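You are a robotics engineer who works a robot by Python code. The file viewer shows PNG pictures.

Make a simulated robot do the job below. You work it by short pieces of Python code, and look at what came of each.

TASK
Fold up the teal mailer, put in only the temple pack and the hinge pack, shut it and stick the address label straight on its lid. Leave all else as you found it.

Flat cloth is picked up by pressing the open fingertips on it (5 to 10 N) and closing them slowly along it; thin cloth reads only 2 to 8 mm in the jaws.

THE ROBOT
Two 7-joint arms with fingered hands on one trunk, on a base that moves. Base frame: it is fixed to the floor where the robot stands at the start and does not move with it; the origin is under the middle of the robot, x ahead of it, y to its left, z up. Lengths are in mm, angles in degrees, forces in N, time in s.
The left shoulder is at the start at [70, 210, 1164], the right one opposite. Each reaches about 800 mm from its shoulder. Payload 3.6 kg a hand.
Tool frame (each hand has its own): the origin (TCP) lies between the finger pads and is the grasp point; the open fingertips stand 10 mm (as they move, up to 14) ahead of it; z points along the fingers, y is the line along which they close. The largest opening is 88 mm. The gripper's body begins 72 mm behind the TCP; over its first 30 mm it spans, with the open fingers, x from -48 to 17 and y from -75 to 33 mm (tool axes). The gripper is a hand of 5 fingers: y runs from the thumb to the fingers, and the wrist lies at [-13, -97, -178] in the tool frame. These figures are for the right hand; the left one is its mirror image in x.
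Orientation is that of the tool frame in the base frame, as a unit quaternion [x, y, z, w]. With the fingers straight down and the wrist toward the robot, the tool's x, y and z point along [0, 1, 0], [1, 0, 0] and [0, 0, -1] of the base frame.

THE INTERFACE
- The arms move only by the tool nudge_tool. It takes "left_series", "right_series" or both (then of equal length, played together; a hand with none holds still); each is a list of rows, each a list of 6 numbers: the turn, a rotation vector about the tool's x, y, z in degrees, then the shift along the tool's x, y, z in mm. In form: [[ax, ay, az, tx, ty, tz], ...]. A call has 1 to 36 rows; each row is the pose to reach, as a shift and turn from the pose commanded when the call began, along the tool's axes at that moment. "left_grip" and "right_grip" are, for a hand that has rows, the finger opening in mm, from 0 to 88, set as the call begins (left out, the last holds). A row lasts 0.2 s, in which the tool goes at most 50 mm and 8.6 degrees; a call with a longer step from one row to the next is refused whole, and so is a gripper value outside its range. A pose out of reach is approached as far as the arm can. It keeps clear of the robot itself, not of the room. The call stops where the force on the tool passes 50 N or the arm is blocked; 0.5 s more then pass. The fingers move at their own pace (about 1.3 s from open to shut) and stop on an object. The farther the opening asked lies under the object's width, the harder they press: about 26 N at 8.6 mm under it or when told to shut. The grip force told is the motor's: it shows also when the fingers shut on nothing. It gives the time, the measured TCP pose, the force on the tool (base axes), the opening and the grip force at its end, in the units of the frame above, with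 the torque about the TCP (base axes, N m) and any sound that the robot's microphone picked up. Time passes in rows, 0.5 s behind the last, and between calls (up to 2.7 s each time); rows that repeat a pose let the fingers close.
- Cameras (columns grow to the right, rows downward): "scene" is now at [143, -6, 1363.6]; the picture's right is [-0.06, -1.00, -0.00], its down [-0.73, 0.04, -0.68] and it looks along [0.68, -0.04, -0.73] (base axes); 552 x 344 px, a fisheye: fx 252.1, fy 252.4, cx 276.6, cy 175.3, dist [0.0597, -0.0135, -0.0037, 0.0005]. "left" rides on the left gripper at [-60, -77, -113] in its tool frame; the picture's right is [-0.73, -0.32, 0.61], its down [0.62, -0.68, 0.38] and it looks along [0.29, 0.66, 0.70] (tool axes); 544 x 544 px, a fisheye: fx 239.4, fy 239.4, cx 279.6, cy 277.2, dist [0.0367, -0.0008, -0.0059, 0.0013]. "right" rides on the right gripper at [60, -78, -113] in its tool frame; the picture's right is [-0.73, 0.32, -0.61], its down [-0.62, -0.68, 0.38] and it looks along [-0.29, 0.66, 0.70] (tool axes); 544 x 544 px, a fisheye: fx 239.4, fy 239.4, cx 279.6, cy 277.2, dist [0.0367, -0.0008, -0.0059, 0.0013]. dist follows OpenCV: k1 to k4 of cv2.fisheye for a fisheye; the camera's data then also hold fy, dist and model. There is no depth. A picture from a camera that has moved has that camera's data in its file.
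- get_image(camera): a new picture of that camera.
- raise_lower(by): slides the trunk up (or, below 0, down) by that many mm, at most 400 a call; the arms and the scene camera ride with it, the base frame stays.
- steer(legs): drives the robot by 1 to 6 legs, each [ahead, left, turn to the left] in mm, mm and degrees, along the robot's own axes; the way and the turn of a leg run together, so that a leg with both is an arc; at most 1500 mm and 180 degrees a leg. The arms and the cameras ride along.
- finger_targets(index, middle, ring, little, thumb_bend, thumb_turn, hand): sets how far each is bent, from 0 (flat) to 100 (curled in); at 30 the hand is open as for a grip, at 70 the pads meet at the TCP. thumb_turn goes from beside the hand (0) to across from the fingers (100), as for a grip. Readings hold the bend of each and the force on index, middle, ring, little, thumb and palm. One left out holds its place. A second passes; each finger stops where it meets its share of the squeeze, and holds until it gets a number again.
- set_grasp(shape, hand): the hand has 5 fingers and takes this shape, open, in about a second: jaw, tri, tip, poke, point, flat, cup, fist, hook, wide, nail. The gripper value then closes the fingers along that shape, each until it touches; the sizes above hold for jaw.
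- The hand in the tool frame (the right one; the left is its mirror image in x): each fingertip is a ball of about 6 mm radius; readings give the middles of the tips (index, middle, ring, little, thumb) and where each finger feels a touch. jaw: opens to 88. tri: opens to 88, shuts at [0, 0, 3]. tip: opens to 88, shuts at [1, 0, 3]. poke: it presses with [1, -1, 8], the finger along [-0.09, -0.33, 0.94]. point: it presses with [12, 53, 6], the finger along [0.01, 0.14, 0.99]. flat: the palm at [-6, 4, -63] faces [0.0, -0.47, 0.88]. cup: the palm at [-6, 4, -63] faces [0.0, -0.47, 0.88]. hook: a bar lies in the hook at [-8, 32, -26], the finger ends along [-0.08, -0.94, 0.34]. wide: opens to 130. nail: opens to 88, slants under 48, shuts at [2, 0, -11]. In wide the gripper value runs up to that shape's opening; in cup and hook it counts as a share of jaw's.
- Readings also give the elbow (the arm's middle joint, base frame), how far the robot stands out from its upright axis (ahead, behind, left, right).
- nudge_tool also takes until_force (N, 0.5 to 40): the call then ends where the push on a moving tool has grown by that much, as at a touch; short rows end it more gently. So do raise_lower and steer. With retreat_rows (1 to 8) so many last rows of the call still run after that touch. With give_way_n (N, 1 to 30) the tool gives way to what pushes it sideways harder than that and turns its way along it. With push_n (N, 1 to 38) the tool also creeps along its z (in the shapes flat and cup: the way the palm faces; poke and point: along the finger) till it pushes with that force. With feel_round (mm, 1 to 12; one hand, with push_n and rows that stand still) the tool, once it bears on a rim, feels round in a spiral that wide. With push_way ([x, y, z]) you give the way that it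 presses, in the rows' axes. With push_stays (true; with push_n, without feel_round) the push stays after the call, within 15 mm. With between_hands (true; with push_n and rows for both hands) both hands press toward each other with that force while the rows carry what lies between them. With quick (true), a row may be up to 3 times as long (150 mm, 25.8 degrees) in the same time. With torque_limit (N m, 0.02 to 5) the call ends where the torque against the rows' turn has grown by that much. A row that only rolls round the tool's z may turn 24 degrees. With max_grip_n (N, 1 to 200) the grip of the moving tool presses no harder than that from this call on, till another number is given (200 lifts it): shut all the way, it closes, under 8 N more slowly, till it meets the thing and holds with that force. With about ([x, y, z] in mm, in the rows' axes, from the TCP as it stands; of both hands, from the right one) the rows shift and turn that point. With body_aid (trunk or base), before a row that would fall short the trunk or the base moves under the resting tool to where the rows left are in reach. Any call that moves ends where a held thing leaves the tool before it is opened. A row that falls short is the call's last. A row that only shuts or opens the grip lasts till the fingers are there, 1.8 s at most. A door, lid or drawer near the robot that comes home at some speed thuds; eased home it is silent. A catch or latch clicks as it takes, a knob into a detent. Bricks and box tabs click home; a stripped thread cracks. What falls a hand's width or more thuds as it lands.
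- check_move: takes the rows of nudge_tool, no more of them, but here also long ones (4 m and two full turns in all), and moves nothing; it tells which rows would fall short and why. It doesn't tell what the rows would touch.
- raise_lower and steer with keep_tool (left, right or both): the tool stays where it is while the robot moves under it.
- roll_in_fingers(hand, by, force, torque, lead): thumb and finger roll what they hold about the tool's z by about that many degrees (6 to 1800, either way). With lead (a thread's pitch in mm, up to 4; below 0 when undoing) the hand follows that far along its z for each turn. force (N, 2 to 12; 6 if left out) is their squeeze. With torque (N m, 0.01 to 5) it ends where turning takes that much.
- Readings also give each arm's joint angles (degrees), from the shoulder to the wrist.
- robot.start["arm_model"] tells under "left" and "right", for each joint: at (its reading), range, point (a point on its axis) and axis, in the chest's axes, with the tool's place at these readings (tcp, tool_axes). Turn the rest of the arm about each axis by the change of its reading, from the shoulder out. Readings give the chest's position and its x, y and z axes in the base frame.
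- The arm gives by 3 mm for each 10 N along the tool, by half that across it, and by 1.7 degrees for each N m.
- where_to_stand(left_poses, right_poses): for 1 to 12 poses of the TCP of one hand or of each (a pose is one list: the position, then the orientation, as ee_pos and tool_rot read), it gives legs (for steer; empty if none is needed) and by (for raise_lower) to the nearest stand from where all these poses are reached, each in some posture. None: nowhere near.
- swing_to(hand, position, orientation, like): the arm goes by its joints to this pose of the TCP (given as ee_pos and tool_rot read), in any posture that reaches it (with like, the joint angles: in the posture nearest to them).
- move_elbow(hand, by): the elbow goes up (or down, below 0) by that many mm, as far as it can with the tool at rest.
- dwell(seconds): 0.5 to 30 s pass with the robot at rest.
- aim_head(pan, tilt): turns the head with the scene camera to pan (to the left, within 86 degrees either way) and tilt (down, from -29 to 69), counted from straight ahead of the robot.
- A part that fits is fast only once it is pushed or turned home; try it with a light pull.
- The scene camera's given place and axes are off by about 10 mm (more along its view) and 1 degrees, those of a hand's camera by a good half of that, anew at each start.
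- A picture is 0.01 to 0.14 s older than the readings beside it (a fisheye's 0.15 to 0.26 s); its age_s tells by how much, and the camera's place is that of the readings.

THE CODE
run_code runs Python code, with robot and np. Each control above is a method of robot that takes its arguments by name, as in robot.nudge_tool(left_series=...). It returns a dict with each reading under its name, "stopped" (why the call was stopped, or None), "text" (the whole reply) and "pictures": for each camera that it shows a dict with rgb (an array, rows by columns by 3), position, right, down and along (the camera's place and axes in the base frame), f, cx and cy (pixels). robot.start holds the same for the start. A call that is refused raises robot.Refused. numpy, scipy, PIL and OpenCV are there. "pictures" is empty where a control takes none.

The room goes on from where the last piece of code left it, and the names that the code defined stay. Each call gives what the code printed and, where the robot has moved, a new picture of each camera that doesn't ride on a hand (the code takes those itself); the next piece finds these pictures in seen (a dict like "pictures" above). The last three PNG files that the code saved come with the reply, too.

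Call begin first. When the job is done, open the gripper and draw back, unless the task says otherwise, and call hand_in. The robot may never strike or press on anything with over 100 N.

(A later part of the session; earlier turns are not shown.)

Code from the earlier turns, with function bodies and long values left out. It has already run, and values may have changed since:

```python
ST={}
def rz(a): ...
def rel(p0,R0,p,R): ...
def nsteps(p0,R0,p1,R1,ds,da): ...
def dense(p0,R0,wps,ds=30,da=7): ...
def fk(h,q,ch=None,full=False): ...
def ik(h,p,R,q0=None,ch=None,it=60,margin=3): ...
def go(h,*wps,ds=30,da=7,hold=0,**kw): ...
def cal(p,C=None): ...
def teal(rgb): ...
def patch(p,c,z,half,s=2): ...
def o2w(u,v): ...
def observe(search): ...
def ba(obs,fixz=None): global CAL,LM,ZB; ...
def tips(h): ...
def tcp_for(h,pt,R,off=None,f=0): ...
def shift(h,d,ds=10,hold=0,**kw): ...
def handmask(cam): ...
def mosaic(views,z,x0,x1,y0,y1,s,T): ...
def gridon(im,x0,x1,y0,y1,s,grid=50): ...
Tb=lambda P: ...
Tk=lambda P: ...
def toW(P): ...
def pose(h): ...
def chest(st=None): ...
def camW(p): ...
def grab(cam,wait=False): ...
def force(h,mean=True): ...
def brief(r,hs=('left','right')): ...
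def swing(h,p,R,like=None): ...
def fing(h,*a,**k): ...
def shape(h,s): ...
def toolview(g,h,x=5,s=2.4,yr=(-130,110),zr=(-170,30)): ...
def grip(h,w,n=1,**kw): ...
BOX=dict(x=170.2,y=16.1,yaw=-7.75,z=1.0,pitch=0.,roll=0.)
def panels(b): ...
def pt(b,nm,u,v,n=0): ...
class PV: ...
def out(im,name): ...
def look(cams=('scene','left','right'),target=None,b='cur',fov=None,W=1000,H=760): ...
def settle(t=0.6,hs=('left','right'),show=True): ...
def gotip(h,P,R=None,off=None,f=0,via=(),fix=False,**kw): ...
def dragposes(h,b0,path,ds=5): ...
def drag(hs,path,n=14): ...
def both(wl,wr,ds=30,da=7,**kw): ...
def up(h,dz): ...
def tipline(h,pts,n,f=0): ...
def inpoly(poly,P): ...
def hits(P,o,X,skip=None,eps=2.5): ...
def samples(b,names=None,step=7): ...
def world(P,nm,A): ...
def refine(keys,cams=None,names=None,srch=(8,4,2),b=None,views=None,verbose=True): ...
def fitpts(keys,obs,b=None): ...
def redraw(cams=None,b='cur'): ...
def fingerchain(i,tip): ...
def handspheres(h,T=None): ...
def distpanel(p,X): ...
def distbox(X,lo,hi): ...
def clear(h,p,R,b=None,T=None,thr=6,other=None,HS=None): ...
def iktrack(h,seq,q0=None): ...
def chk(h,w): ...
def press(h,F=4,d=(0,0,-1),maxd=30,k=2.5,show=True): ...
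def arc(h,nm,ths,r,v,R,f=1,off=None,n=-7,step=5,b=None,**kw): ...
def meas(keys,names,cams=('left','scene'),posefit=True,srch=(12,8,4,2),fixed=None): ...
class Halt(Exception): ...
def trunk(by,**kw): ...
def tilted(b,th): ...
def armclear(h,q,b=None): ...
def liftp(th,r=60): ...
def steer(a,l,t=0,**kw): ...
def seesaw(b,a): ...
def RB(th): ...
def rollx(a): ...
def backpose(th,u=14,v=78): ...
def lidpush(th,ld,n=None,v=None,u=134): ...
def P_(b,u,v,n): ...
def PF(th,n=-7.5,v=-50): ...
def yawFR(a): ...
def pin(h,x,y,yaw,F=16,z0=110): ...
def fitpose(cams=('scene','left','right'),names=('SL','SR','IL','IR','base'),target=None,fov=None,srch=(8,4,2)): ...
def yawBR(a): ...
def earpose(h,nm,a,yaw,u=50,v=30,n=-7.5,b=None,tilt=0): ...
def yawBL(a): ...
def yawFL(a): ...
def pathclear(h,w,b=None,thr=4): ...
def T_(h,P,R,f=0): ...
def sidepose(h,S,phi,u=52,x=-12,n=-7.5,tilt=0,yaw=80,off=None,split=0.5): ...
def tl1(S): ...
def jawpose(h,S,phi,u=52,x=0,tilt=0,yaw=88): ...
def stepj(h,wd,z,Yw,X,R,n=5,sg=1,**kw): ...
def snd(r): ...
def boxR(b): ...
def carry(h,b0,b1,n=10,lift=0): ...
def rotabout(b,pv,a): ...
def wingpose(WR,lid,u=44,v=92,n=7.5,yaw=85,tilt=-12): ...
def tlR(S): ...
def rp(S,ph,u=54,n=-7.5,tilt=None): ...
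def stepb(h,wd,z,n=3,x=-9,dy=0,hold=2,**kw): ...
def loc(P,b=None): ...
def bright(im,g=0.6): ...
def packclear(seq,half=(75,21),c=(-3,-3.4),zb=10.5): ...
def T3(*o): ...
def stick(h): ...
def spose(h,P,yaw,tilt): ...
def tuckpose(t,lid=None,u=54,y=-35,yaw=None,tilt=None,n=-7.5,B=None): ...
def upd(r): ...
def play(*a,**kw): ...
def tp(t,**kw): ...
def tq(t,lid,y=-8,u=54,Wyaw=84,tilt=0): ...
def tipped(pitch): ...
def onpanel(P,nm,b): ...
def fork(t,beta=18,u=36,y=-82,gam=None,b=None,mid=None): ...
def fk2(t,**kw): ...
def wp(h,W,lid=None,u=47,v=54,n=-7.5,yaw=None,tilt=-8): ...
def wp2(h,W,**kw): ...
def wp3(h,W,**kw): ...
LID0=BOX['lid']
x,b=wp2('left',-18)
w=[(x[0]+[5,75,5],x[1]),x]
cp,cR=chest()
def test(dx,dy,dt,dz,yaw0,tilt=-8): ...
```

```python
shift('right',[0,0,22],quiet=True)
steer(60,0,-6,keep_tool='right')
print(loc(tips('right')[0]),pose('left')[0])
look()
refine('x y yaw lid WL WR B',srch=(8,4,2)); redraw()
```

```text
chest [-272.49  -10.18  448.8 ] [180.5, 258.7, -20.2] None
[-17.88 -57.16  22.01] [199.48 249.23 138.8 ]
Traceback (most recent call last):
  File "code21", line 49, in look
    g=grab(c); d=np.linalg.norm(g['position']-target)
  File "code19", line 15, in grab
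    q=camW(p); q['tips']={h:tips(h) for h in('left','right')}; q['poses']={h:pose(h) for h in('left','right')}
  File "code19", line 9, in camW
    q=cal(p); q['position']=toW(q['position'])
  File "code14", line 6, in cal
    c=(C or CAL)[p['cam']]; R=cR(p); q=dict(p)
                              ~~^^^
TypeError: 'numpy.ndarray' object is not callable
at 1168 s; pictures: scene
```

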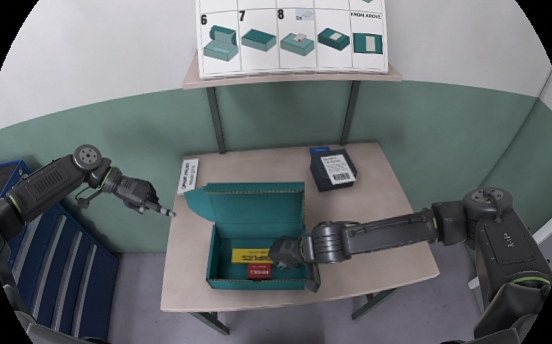

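```python
import linecache,re
ls=linecache.getlines('code3'); i=[k for k,l in enumerate(ls) if l.startswith('def cR')][0]
j=i+1
while ls[j].startswith(' '): j+=1
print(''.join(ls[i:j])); exec(''.join(ls[i:j]))
names=set()
for i in range(1,205):
    for l in linecache.getlines('code%d'%i):
        m=re.match(r'def (\w+)',l)
        if m: names.add(m.group(1))
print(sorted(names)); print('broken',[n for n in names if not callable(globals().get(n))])
look()
refine('x y yaw lid WL WR B',srch=(8,4,2)); redraw()
```

```text
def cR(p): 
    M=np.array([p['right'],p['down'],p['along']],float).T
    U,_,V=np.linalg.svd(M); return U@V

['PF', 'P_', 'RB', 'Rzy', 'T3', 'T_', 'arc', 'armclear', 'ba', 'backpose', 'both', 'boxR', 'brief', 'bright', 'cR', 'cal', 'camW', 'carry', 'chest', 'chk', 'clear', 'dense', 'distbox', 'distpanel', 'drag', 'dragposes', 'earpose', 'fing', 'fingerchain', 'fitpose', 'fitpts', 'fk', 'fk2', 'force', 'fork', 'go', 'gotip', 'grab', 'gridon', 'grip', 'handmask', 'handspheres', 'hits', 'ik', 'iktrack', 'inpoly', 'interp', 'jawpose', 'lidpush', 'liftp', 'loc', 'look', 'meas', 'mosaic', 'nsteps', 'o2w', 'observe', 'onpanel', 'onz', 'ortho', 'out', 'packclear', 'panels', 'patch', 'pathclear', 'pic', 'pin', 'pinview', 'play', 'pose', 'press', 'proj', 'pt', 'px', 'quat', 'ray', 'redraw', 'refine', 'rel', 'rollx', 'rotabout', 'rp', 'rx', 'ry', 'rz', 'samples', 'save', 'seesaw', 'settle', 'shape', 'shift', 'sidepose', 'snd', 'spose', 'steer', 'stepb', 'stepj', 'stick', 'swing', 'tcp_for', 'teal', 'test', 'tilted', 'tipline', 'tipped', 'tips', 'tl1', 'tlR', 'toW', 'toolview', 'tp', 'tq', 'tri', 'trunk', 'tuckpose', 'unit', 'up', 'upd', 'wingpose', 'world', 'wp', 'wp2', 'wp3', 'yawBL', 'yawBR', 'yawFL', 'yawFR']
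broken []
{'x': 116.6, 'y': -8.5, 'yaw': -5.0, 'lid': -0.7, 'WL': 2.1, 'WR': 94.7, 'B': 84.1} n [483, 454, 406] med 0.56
at 1168 s; pictures: a.png, b.png, c.png
```

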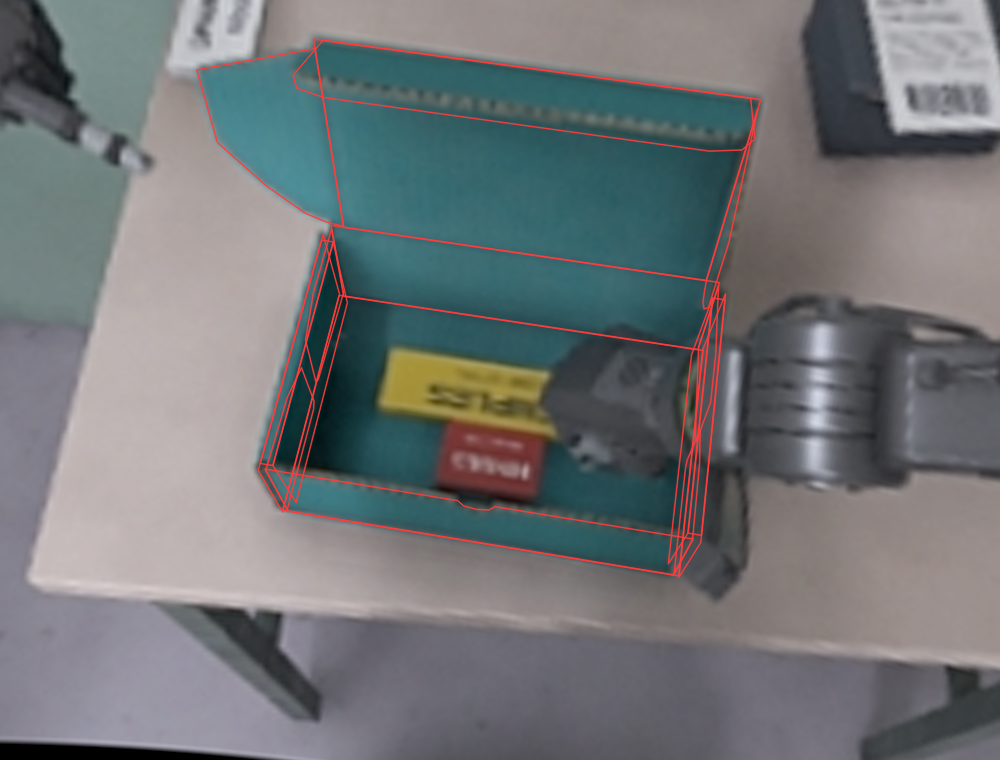

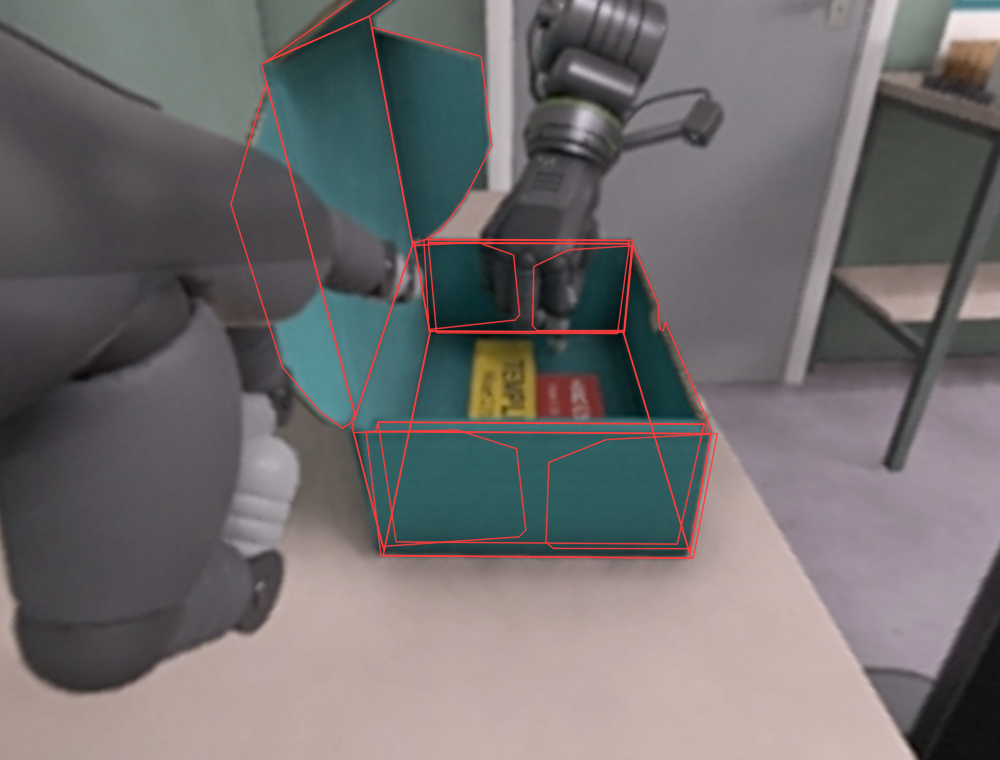

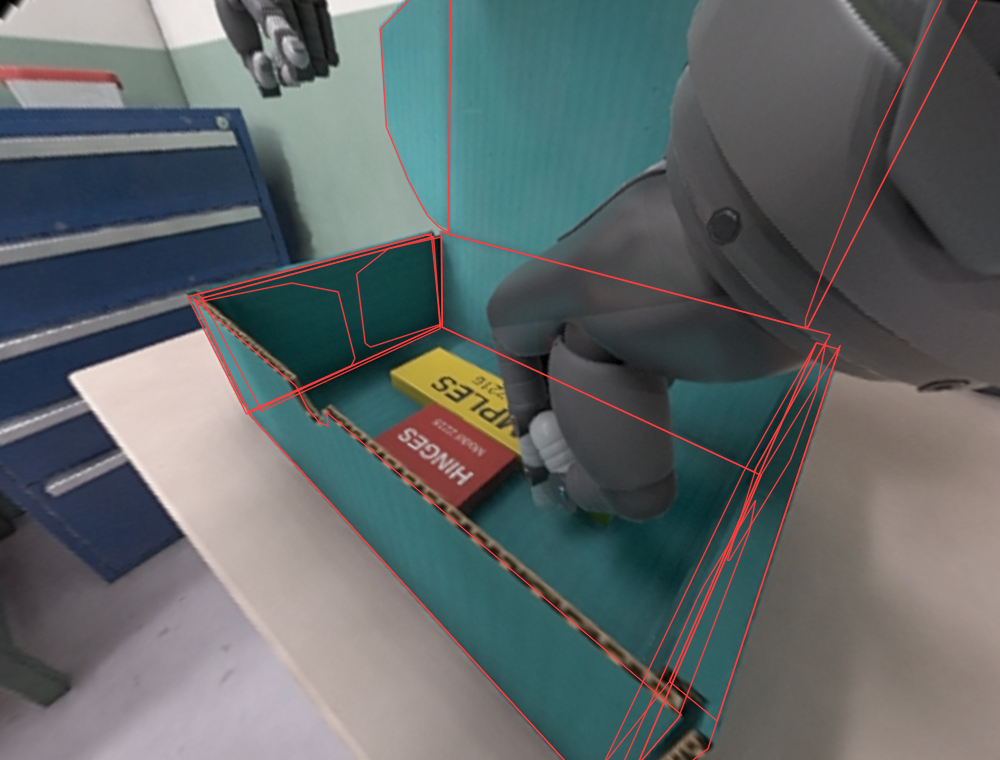

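```python
BOX['tuck']=64
R=pose('right')[1]; go('right',(tcp_for('right',pt(BOX,'base',-22,-59,17),R),R),quiet=True); press('right',18)
W0=2; LID0=BOX['lid']
def wq(W,B,lid,yaw0=103,u=43,v=82):
    b=dict(BOX,B=B,lid=lid,WL=W)
    return spose('left',pt(b,'WL',u,v,-7.5),-np.interp(W,[-10,30,90,125],[yaw0,yaw0-3,90,82]),-8),b
x,b=wq(-18,BOX['B'],LID0)
w=[(np.array([x[0][0],265,130]),x[1]),x]
pathclear('left',w); chk('left',w)
go('left',*w,quiet=True,ds=20)
print(onpanel(tips('left')[0],'WL',BOX))
w=[wq(W,B,l)[0] for W,B,l in ((-8,84,-0.7),(2,84,-0.7),(12,86,0),(22,88,0),(34,89,0),(45,89,0))]
r=go('left',*w,ds=6,da=4,hold=2); settle()
BOX.update(WL=42,B=89,lid=0)
look()
refine('x y yaw lid WL B',srch=(8,4,2)); redraw()
```

```text
right pressing 17.7 tip [ 89.56 -67.11   9.2 ] [17.9, 0.0, 0.1, 0.0, 0.0, 0.0]
left path: []  []
every row is in reach
[ 36.47  82.11 -23.73]
t=1181.9
 left p=[206.5 202.  126.5] Fm=[2.6 1.2 0. ] w=73.0 ff=[3.6, 0.0, 0.0, 0.1, 0.0, 0.0] q=[82, 62, -109, 87, 139, -58, -96]
  * left_touch: [[-12.1, 91.4, -25.7], None, None, None, None]
  * right_touch: [[3.7, 3.2, 9.3], None, None, None, None]
t=1182.8
 left p=[205.6 201.2 125.2] Fm=[1.9 0.9 0.5] w=73.0 ff=[0.5, 0.1, 0.0, 0.0, 0.1, 0.1] q=[82, 62, -109, 87, 138, -58, -96]
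 right p=[ 89.8 -66.3  12.7] Fm=[-6.2 -4.7 20.7] w=0.0 ff=[20.1, 0.1, 0.0, 0.0, 0.0, 0.1] q=[63, 36, -110, 110, 32, -32, 35]
  * left_touch: [[-3.2, 92.0, -26.0], None, None, None, None]
  * right_touch: [[4.3, 4.3, 8.9], None, None, None, None]
{'x': 116.5, 'y': -7.8, 'yaw': -4.7, 'lid': -4.1, 'WL': 37.8, 'B': 93.6} n [393, 198, 343] med 0.52
at 1184 s; pictures: scene, a.png, b.png, c.png
```

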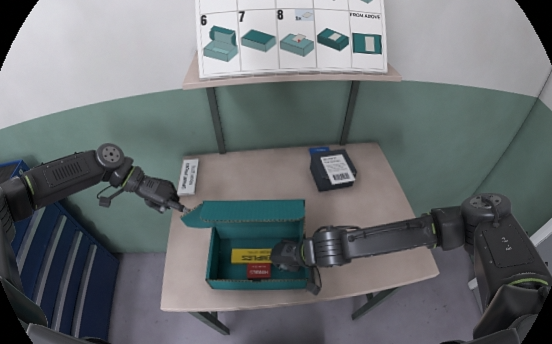

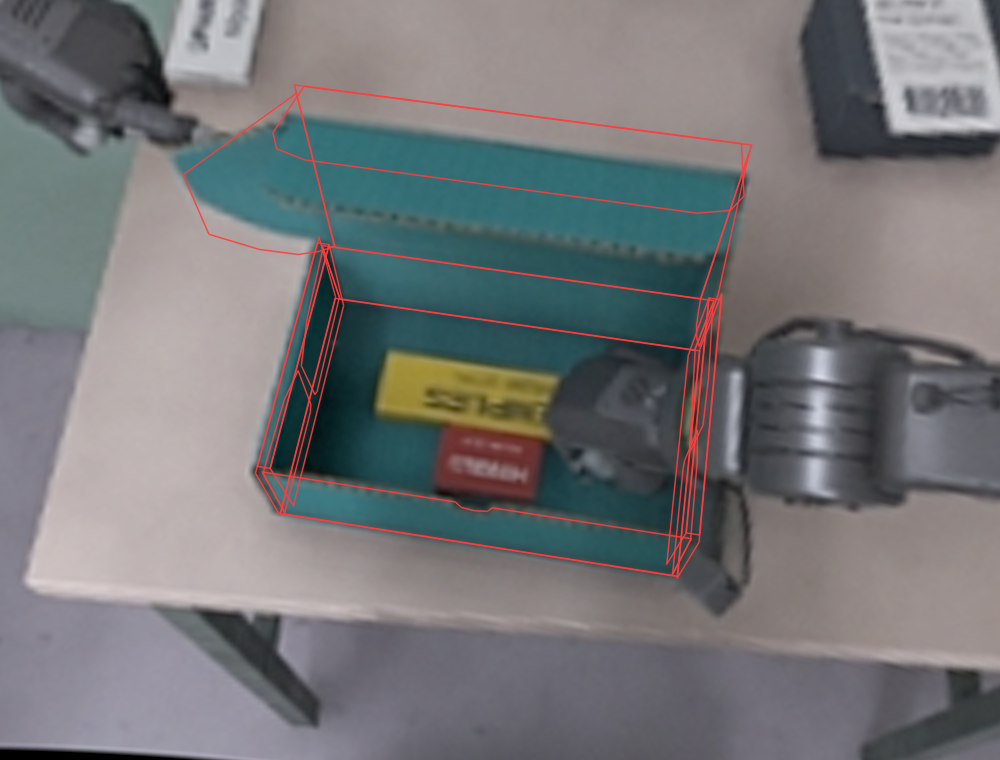

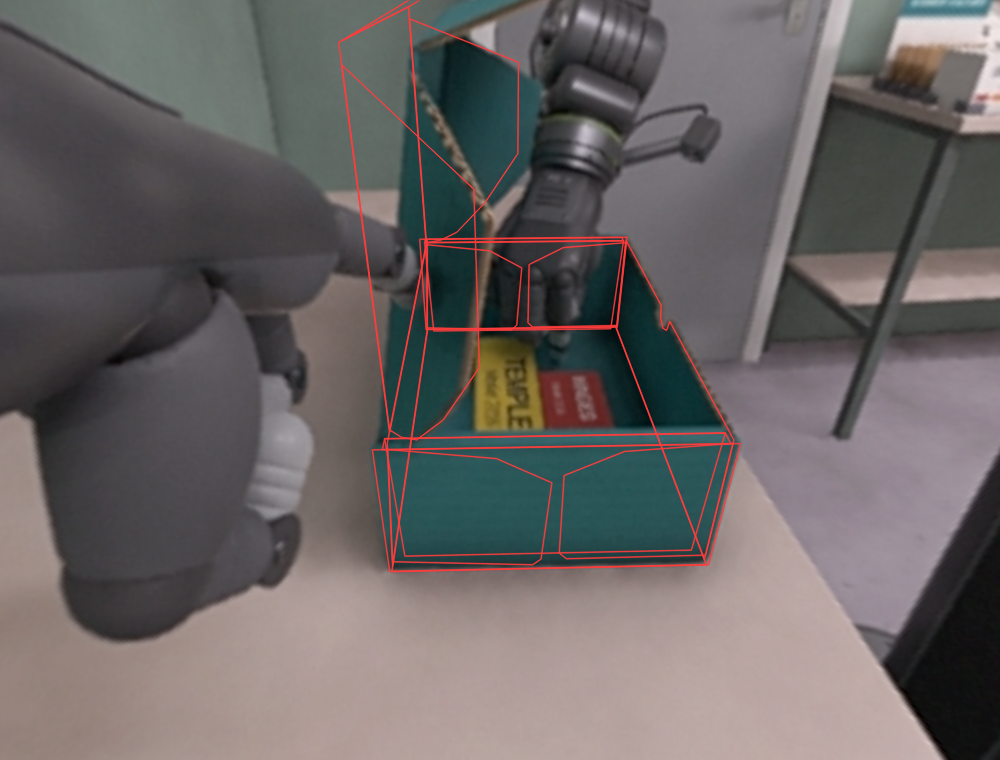

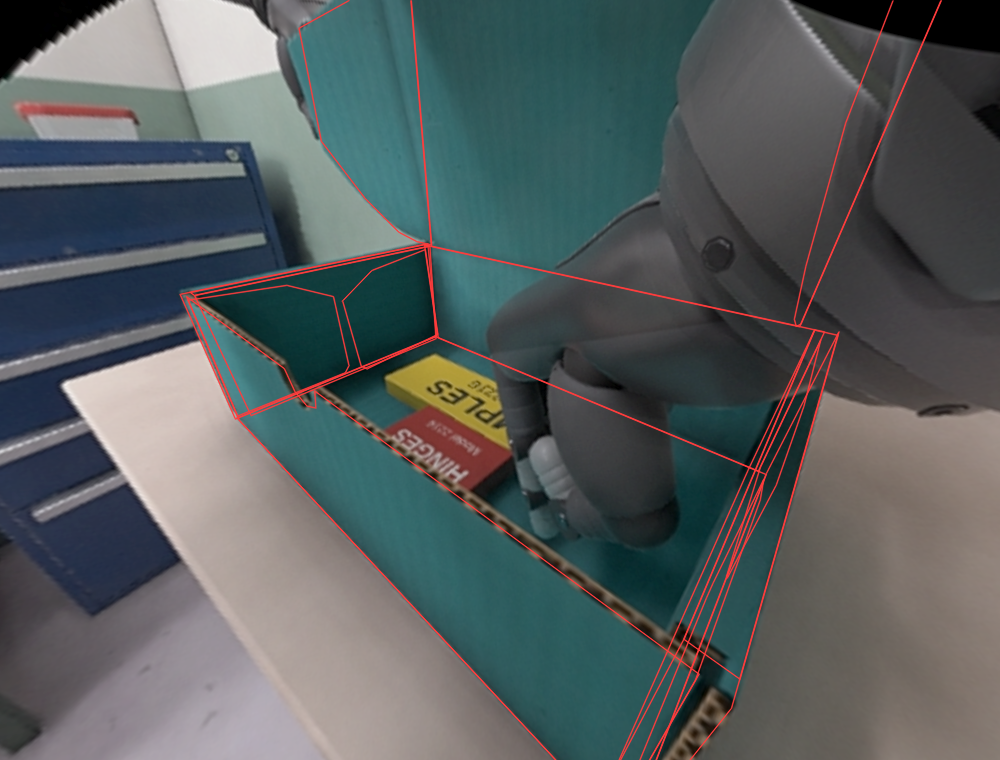

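```python
BOX.update(WL=18,B=92,lid=8)
refine('x y yaw lid WL B tuck',srch=(8,4,2)); redraw()
print(onpanel(tips('left')[0],'WL',BOX)); print(clear('right',*pose('right'),thr=20))
```

```text
{'x': 116.5, 'y': -7.8, 'yaw': -4.7, 'lid': 3.0, 'WL': 26.7, 'B': 93.4, 'tuck': 79.9} n [458, 211, 352] med 0.49
[ 24.56  88.2  -12.62]
['base/idx3:2', 'F/th1:11', 'tuck/wrist:15', 'FR/th1:17', 'WR/flange:-10', 'WR/wrist:6', 'WR/palm:6', 'SR/palm:17', 'SR/flange:18', 'RR/palm:14', 'RR/flange:17', 'RR/th1:17', 'IR/palm:14', 'IR/th1:14', 'IR/flange:17', 'table/idx3:4']
at 1184 s; pictures: a.png, b.png, c.png
```

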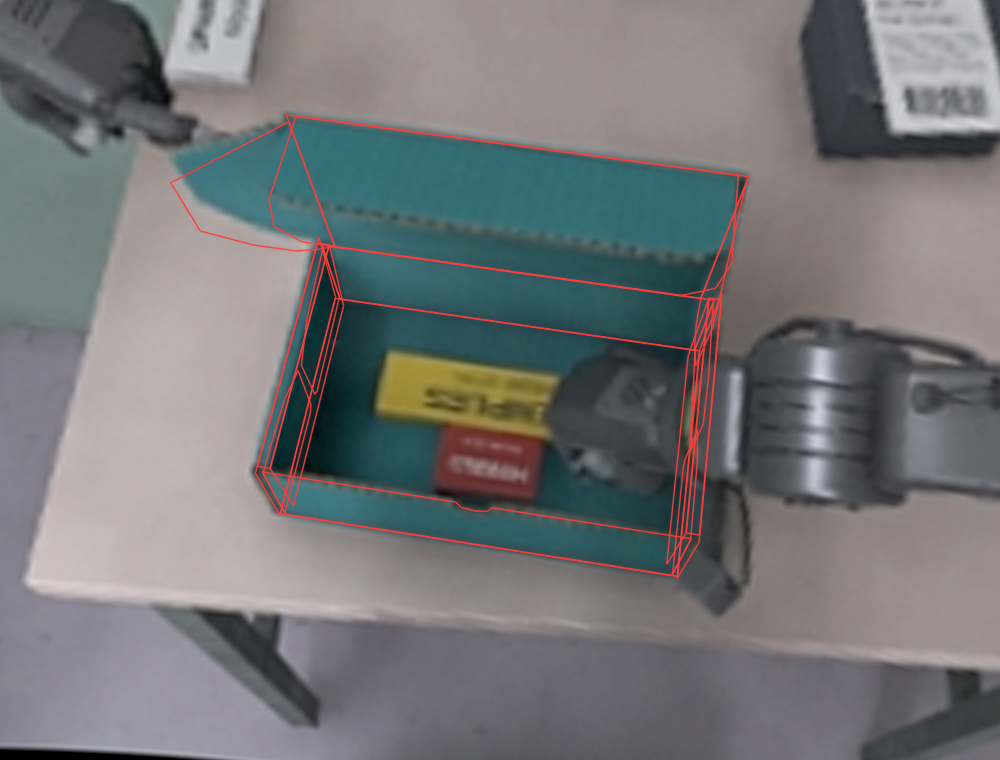

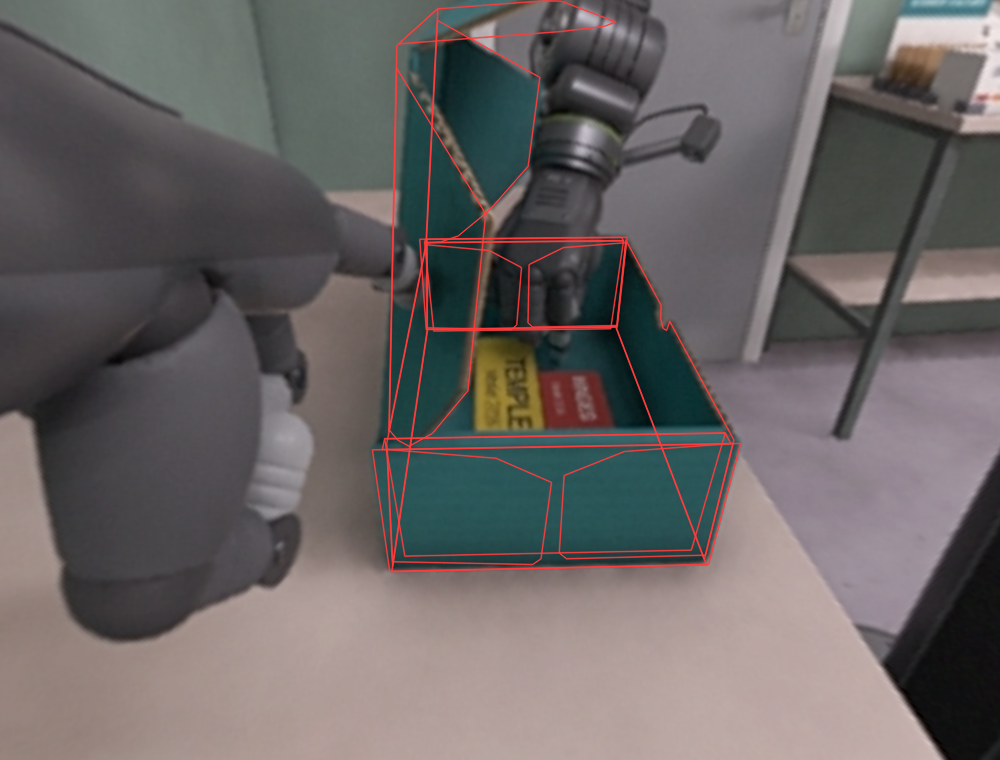

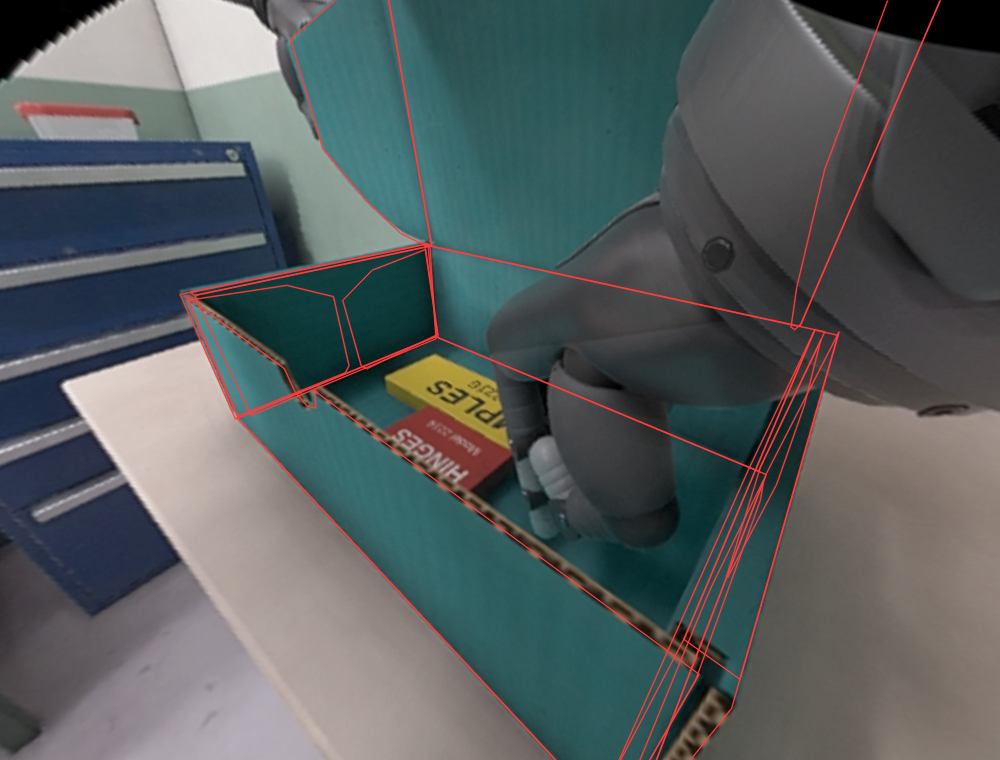

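```python
BOX.update(WL=18,B=93.4,lid=4,tuck=64)
w=[wq(W,93.4,l,u=u)[0] for W,l,u in ((16,4,36),(18,4,45),(28,4,45),(40,4,45),(52,4,45),(64,3,45))]
print([x[0].round(0) for x in w])
r=go('left',*w,ds=6,da=4,hold=2); settle()
BOX.update(WL=60,lid=3)
look()
refine('x y yaw lid WL B',srch=(8,4,2)); redraw()
print(onpanel(tips('left')[0],'WL',BOX))
```

```text
[array([215., 203., 124.]), array([212., 212., 123.]), array([203., 211., 122.]), array([192., 209., 121.]), array([181., 205., 120.]), array([173., 199., 120.])]
t=1187.1
 left p=[174.8 201.2 120.5] Fm=[1.3 2.1 0. ] w=74.1 ff=[2.9, 0.0, 0.0, 0.1, 0.0, 0.1] q=[85, 68, -113, 97, 137, -52, -92]
  * left_touch: [[-9.0, 91.7, -28.2], None, None, None, None]
  * right_touch: [[4.6, 4.2, 9.7], None, None, None, None]
t=1188.0
 left p=[173.2 200.8 121. ] Fm=[1.  1.7 0.2] w=67.6 ff=[1.4, 0.1, 0.0, 0.1, 0.0, 0.0] q=[85, 68, -113, 97, 137, -52, -92]
 right p=[ 89.8 -65.8  12.6] Fm=[-4.8 -3.7 19.4] w=0.0 ff=[19.7, 0.0, 0.0, 0.0, 0.0, 0.0] q=[64, 37, -111, 111, 32, -33, 35]
  * left_touch: [[-7.9, 85.2, -16.7], None, None, None, None]
  * right_touch: [[4.2, 4.9, 9.6], None, None, None, None]
{'x': 115.0, 'y': -7.4, 'yaw': -4.1, 'lid': 3.8, 'WL': 57.4, 'B': 92.4} n [487, 228, 360] med 0.46
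[42.37 80.59 -8.88]
at 1188 s; pictures: scene, a.png, b.png, c.png
```

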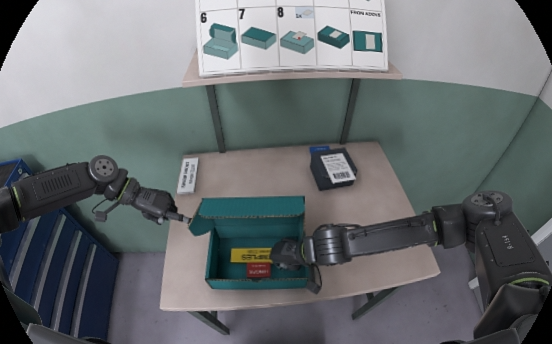

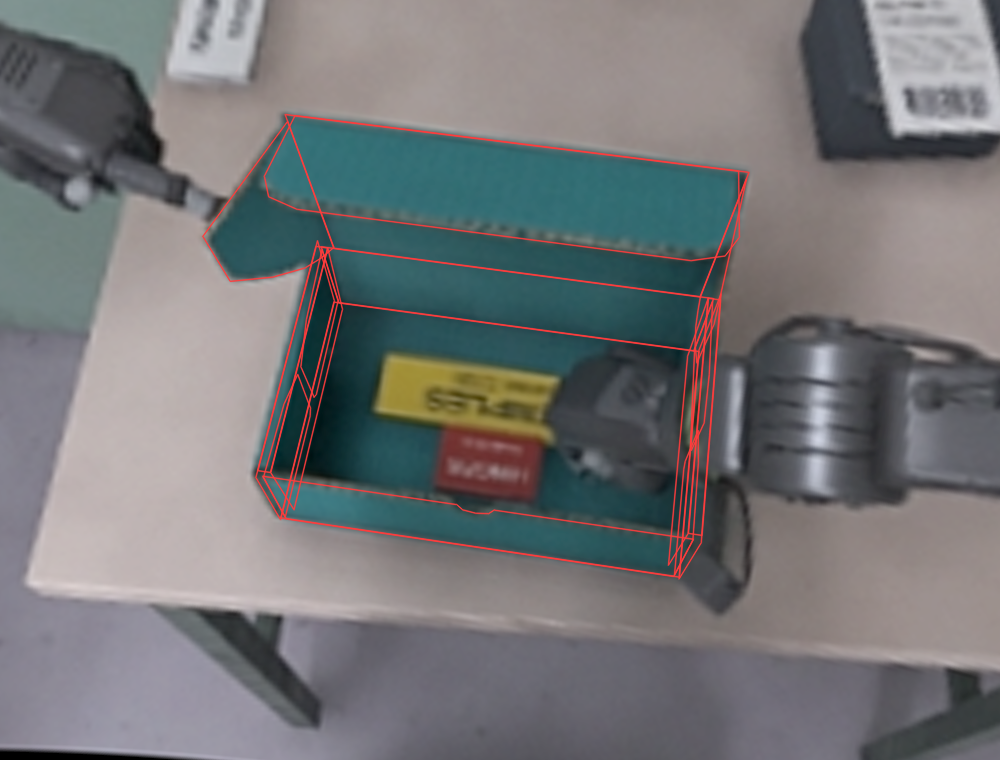

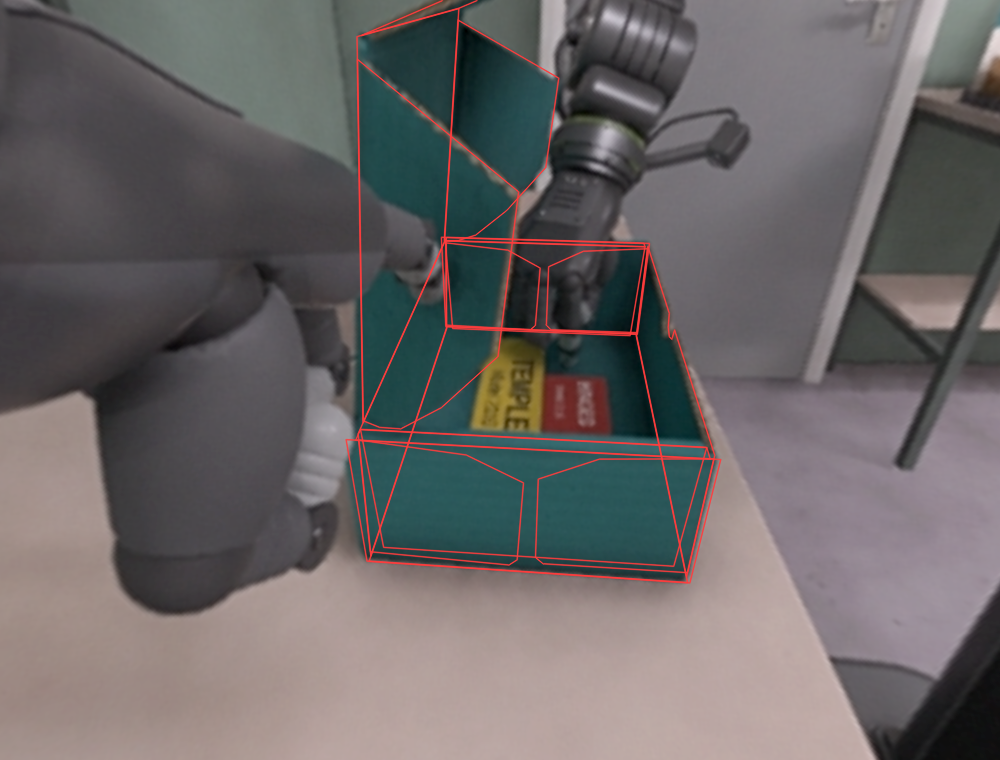

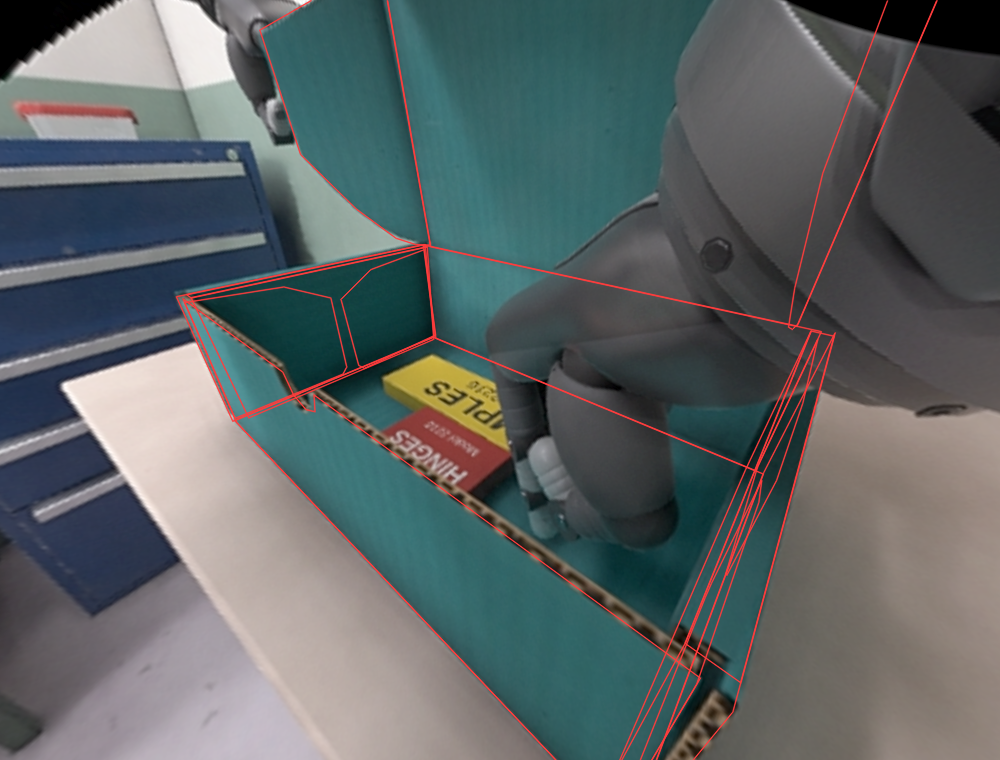

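```python
ws=[wq(W,B,l,u=44) for W,B,l in ((66,92.4,3),(76,92.4,2),(86,92,1),(96,92,0),(106,91.5,-1),(114,91,-2),(122,91,-2.5))]
print([clear('left',*x,b,thr=4) for x,b in ws])
r=go('left',*[x for x,b in ws],ds=6,da=4,hold=2); settle()
BOX.update(WL=115,lid=-2.5,B=91)
look()
refine('x y yaw lid WL B',srch=(8,4,2)); redraw()
print(onpanel(tips('left')[0],'WL',BOX))
```

```text
[[], [], ['WL/idx3:4'], ['WL/idx3:3'], ['WL/idx3:2'], ['WL/idx3:2'], ['WL/idx3:1']]
t=1191.7
 left p=[160.9 160.5 124.9] Fm=[-0.4  1.6  0.1] w=74.3 ff=[1.2, 0.0, 0.0, 0.1, 0.0, 0.1] q=[86, 69, -115, 109, 128, -36, -73]
  * left_touch: [[-5.4, 93.6, -30.6], None, None, None, None]
  * right_touch: [[4.4, 3.6, 9.4], None, None, None, None]
t=1192.6
 left p=[161.  160.8 125.3] Fm=[-0.4  1.   0.3] w=64.0 ff=[0.6, 0.1, 0.1, 0.1, 0.1, 0.0] q=[86, 70, -115, 109, 128, -36, -73]
 right p=[ 90.  -65.8  12.6] Fm=[-3.5 -3.2 19.6] w=0.0 ff=[19.5, 0.0, 0.0, 0.0, 0.0, 0.0] q=[64, 37, -111, 111, 33, -33, 35]
  * left_touch: [[-15.5, 78.8, -11.0], None, None, None, None]
  * right_touch: [[4.1, 3.5, 8.9], None, None, None, None]
{'x': 115.7, 'y': -5.6, 'yaw': -4.1, 'lid': 7.6, 'WL': 109.2, 'B': 84.4} n [417, 418, 358] med 0.65
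[55.48 76.5  -9.3 ]
at 1193 s; pictures: scene, a.png, b.png, c.png
```

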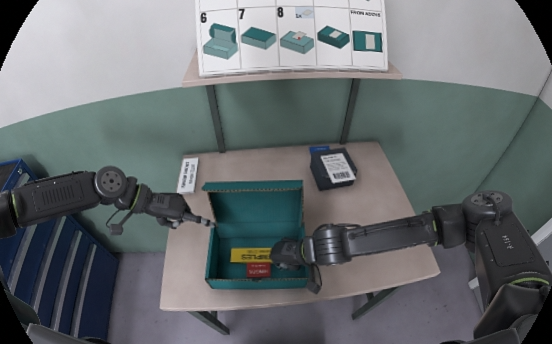

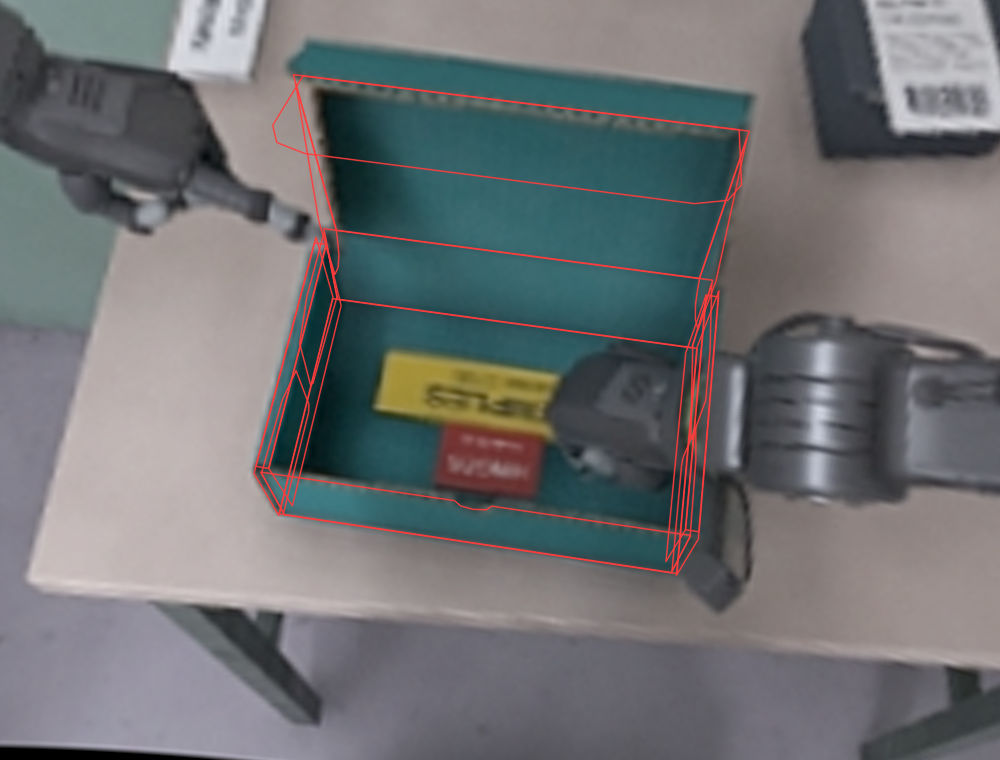

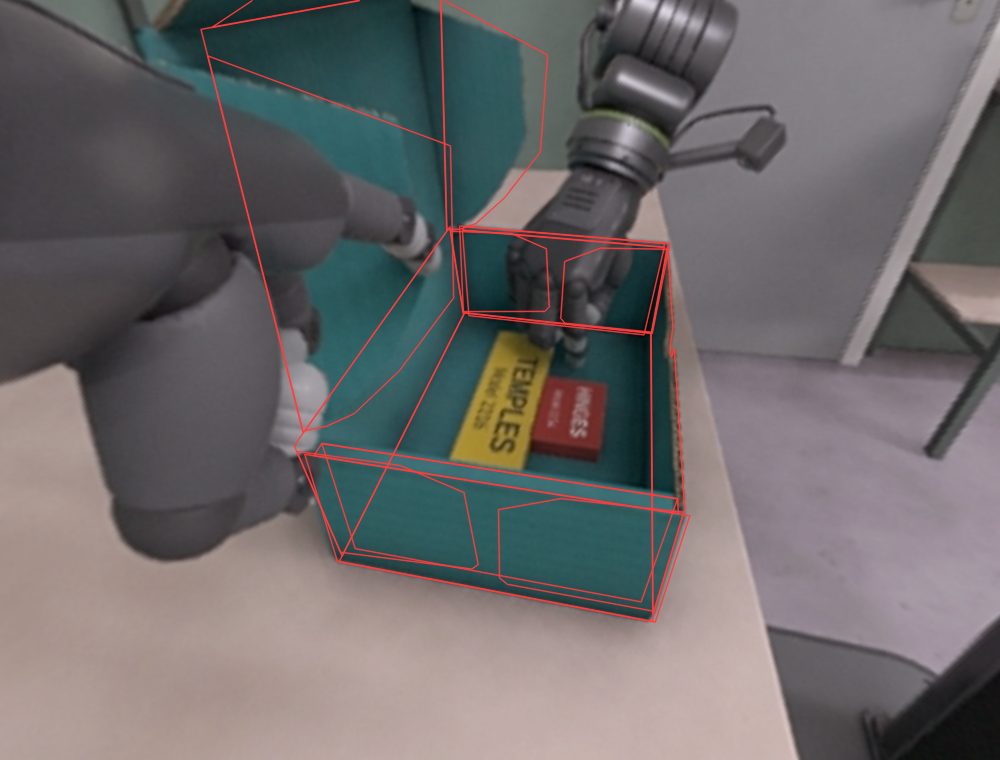

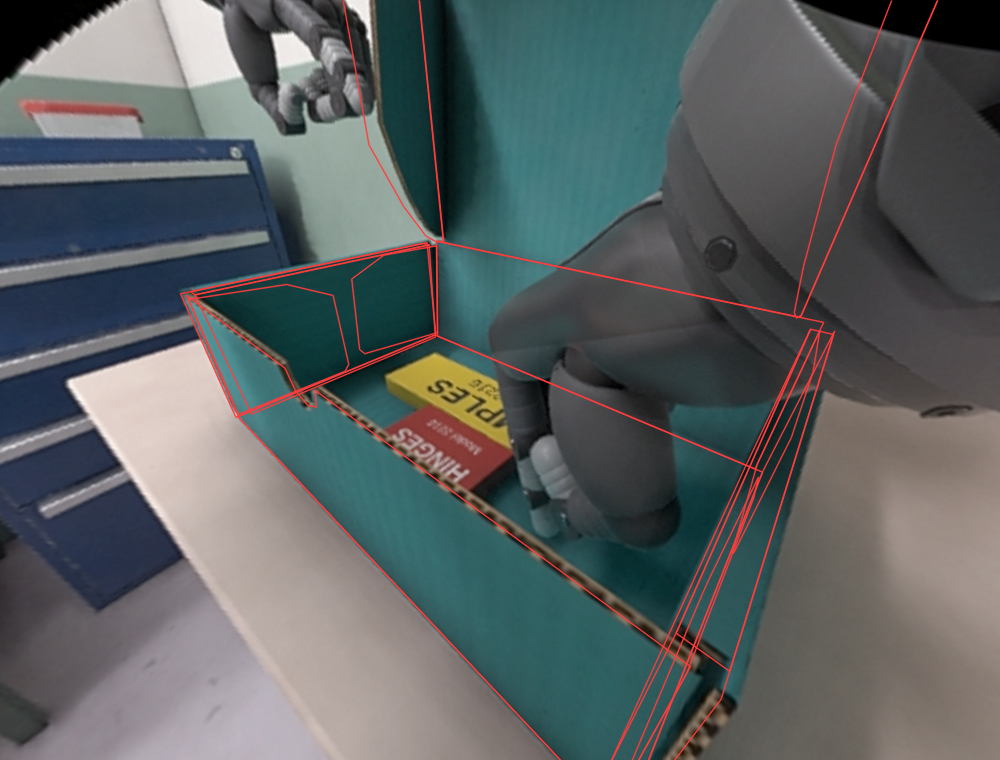

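```python
BOX.update(WL=106,lid=-2,B=85,x=116,y=-8,yaw=-4.5)
refine('x y yaw lid WL B',srch=(6,4,2)); redraw()
print(onpanel(tips('left')[0],'WL',BOX), ST['left_fingertips'][0])
```

```text
{'x': 115.6, 'y': -5.8, 'yaw': -4.3, 'lid': -1.2, 'WL': 106.1, 'B': 84.4} n [496, 485, 368] med 0.57
[66.78 67.04 -9.64] [-18.7, 71.9, -13.5]
at 1193 s; pictures: a.png, b.png, c.png
```

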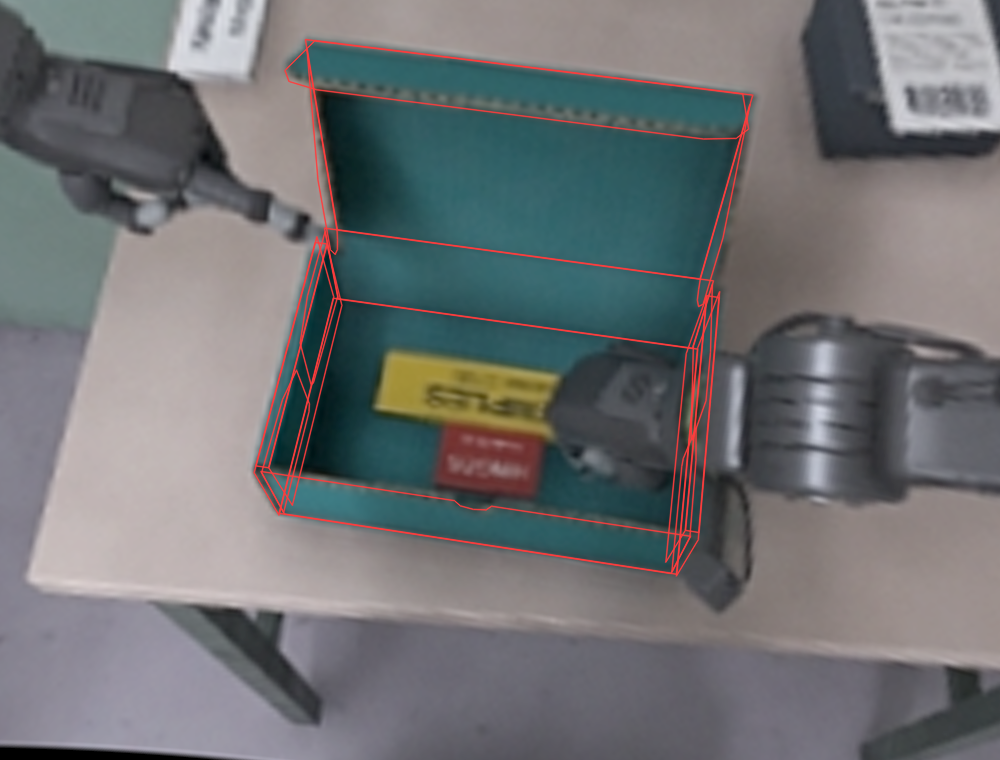

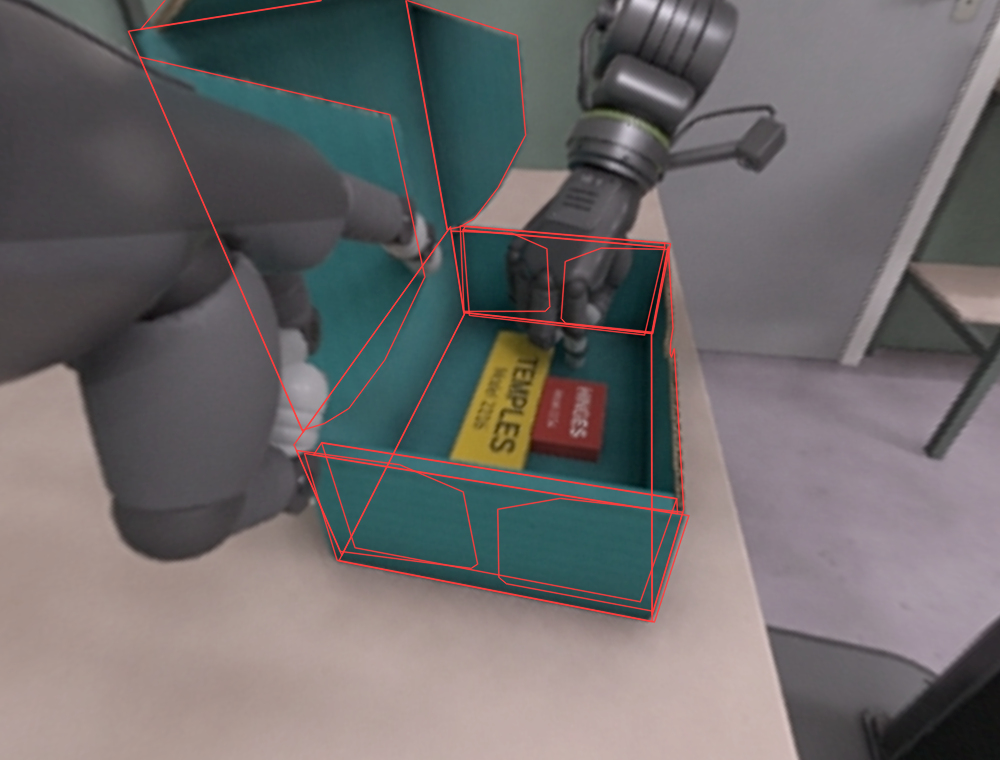

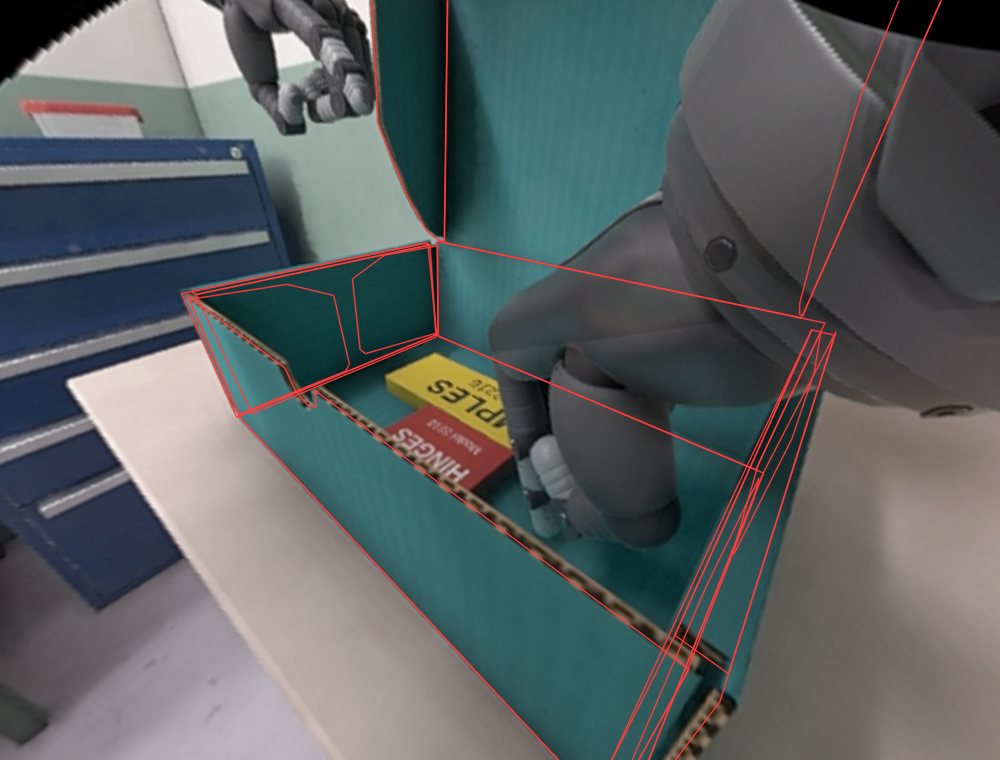

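```python
p,R=pose('left')
go('left',(p+[0,38,0],R),ds=8,quiet=True,hold=2)
ws=[wq(W,84.4,l,u=43) for W,l in ((72,-1.2),(85,-1.2),(96,-1.2),(106,-1.5),(114,-2),(122,-2.5),(127,-3),(132,-3.5))]
print([x[0].round(0) for x,b in ws]); print([clear('left',*x,b,thr=4) for x,b in ws])
r=go('left',*[x for x,b in ws],ds=6,da=4,hold=3)
BOX.update(WL=124,lid=-3)
look()
refine('x y yaw lid WL B',srch=(6,4,2)); redraw()
print(onpanel(tips('left')[0],'WL',BOX), ST['left_fingertips'][0])
```

```text
[array([198., 194., 128.]), array([191., 185., 129.]), array([186., 178., 129.]), array([183., 171., 129.]), array([182., 165., 129.]), array([181., 159., 129.]), array([182., 156., 129.]), array([185., 152., 129.])]
[['WL/idx3:0'], ['WL/idx3:0'], ['WL/idx3:-0'], ['WL/idx3:-0'], ['WL/idx3:-1'], ['WL/idx3:-1'], ['WL/idx3:-1'], ['WL/idx3:-1']]
t=1200.0
 left p=[184.2 152.  130.4] Fm=[-2.4 -0.1  1.6] w=70.4 ff=[3.9, 0.0, 0.0, 0.0, 0.0, 0.1] q=[85, 66, -114, 104, 130, -37, -73]
  * left_touch: [[-2.1, 87.0, -21.2], None, None, None, None]
  * right_touch: [[4.4, 4.8, 9.2], None, None, None, None]
{'x': 118.3, 'y': -5.4, 'yaw': -5.0, 'lid': -0.6, 'WL': 118.2, 'B': 83.2} n [419, 397, 345] med 0.57
[41.29 86.06  3.65] [-4.5, 81.7, -22.2]
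at 1200 s; pictures: scene, a.png, b.png, c.png
```

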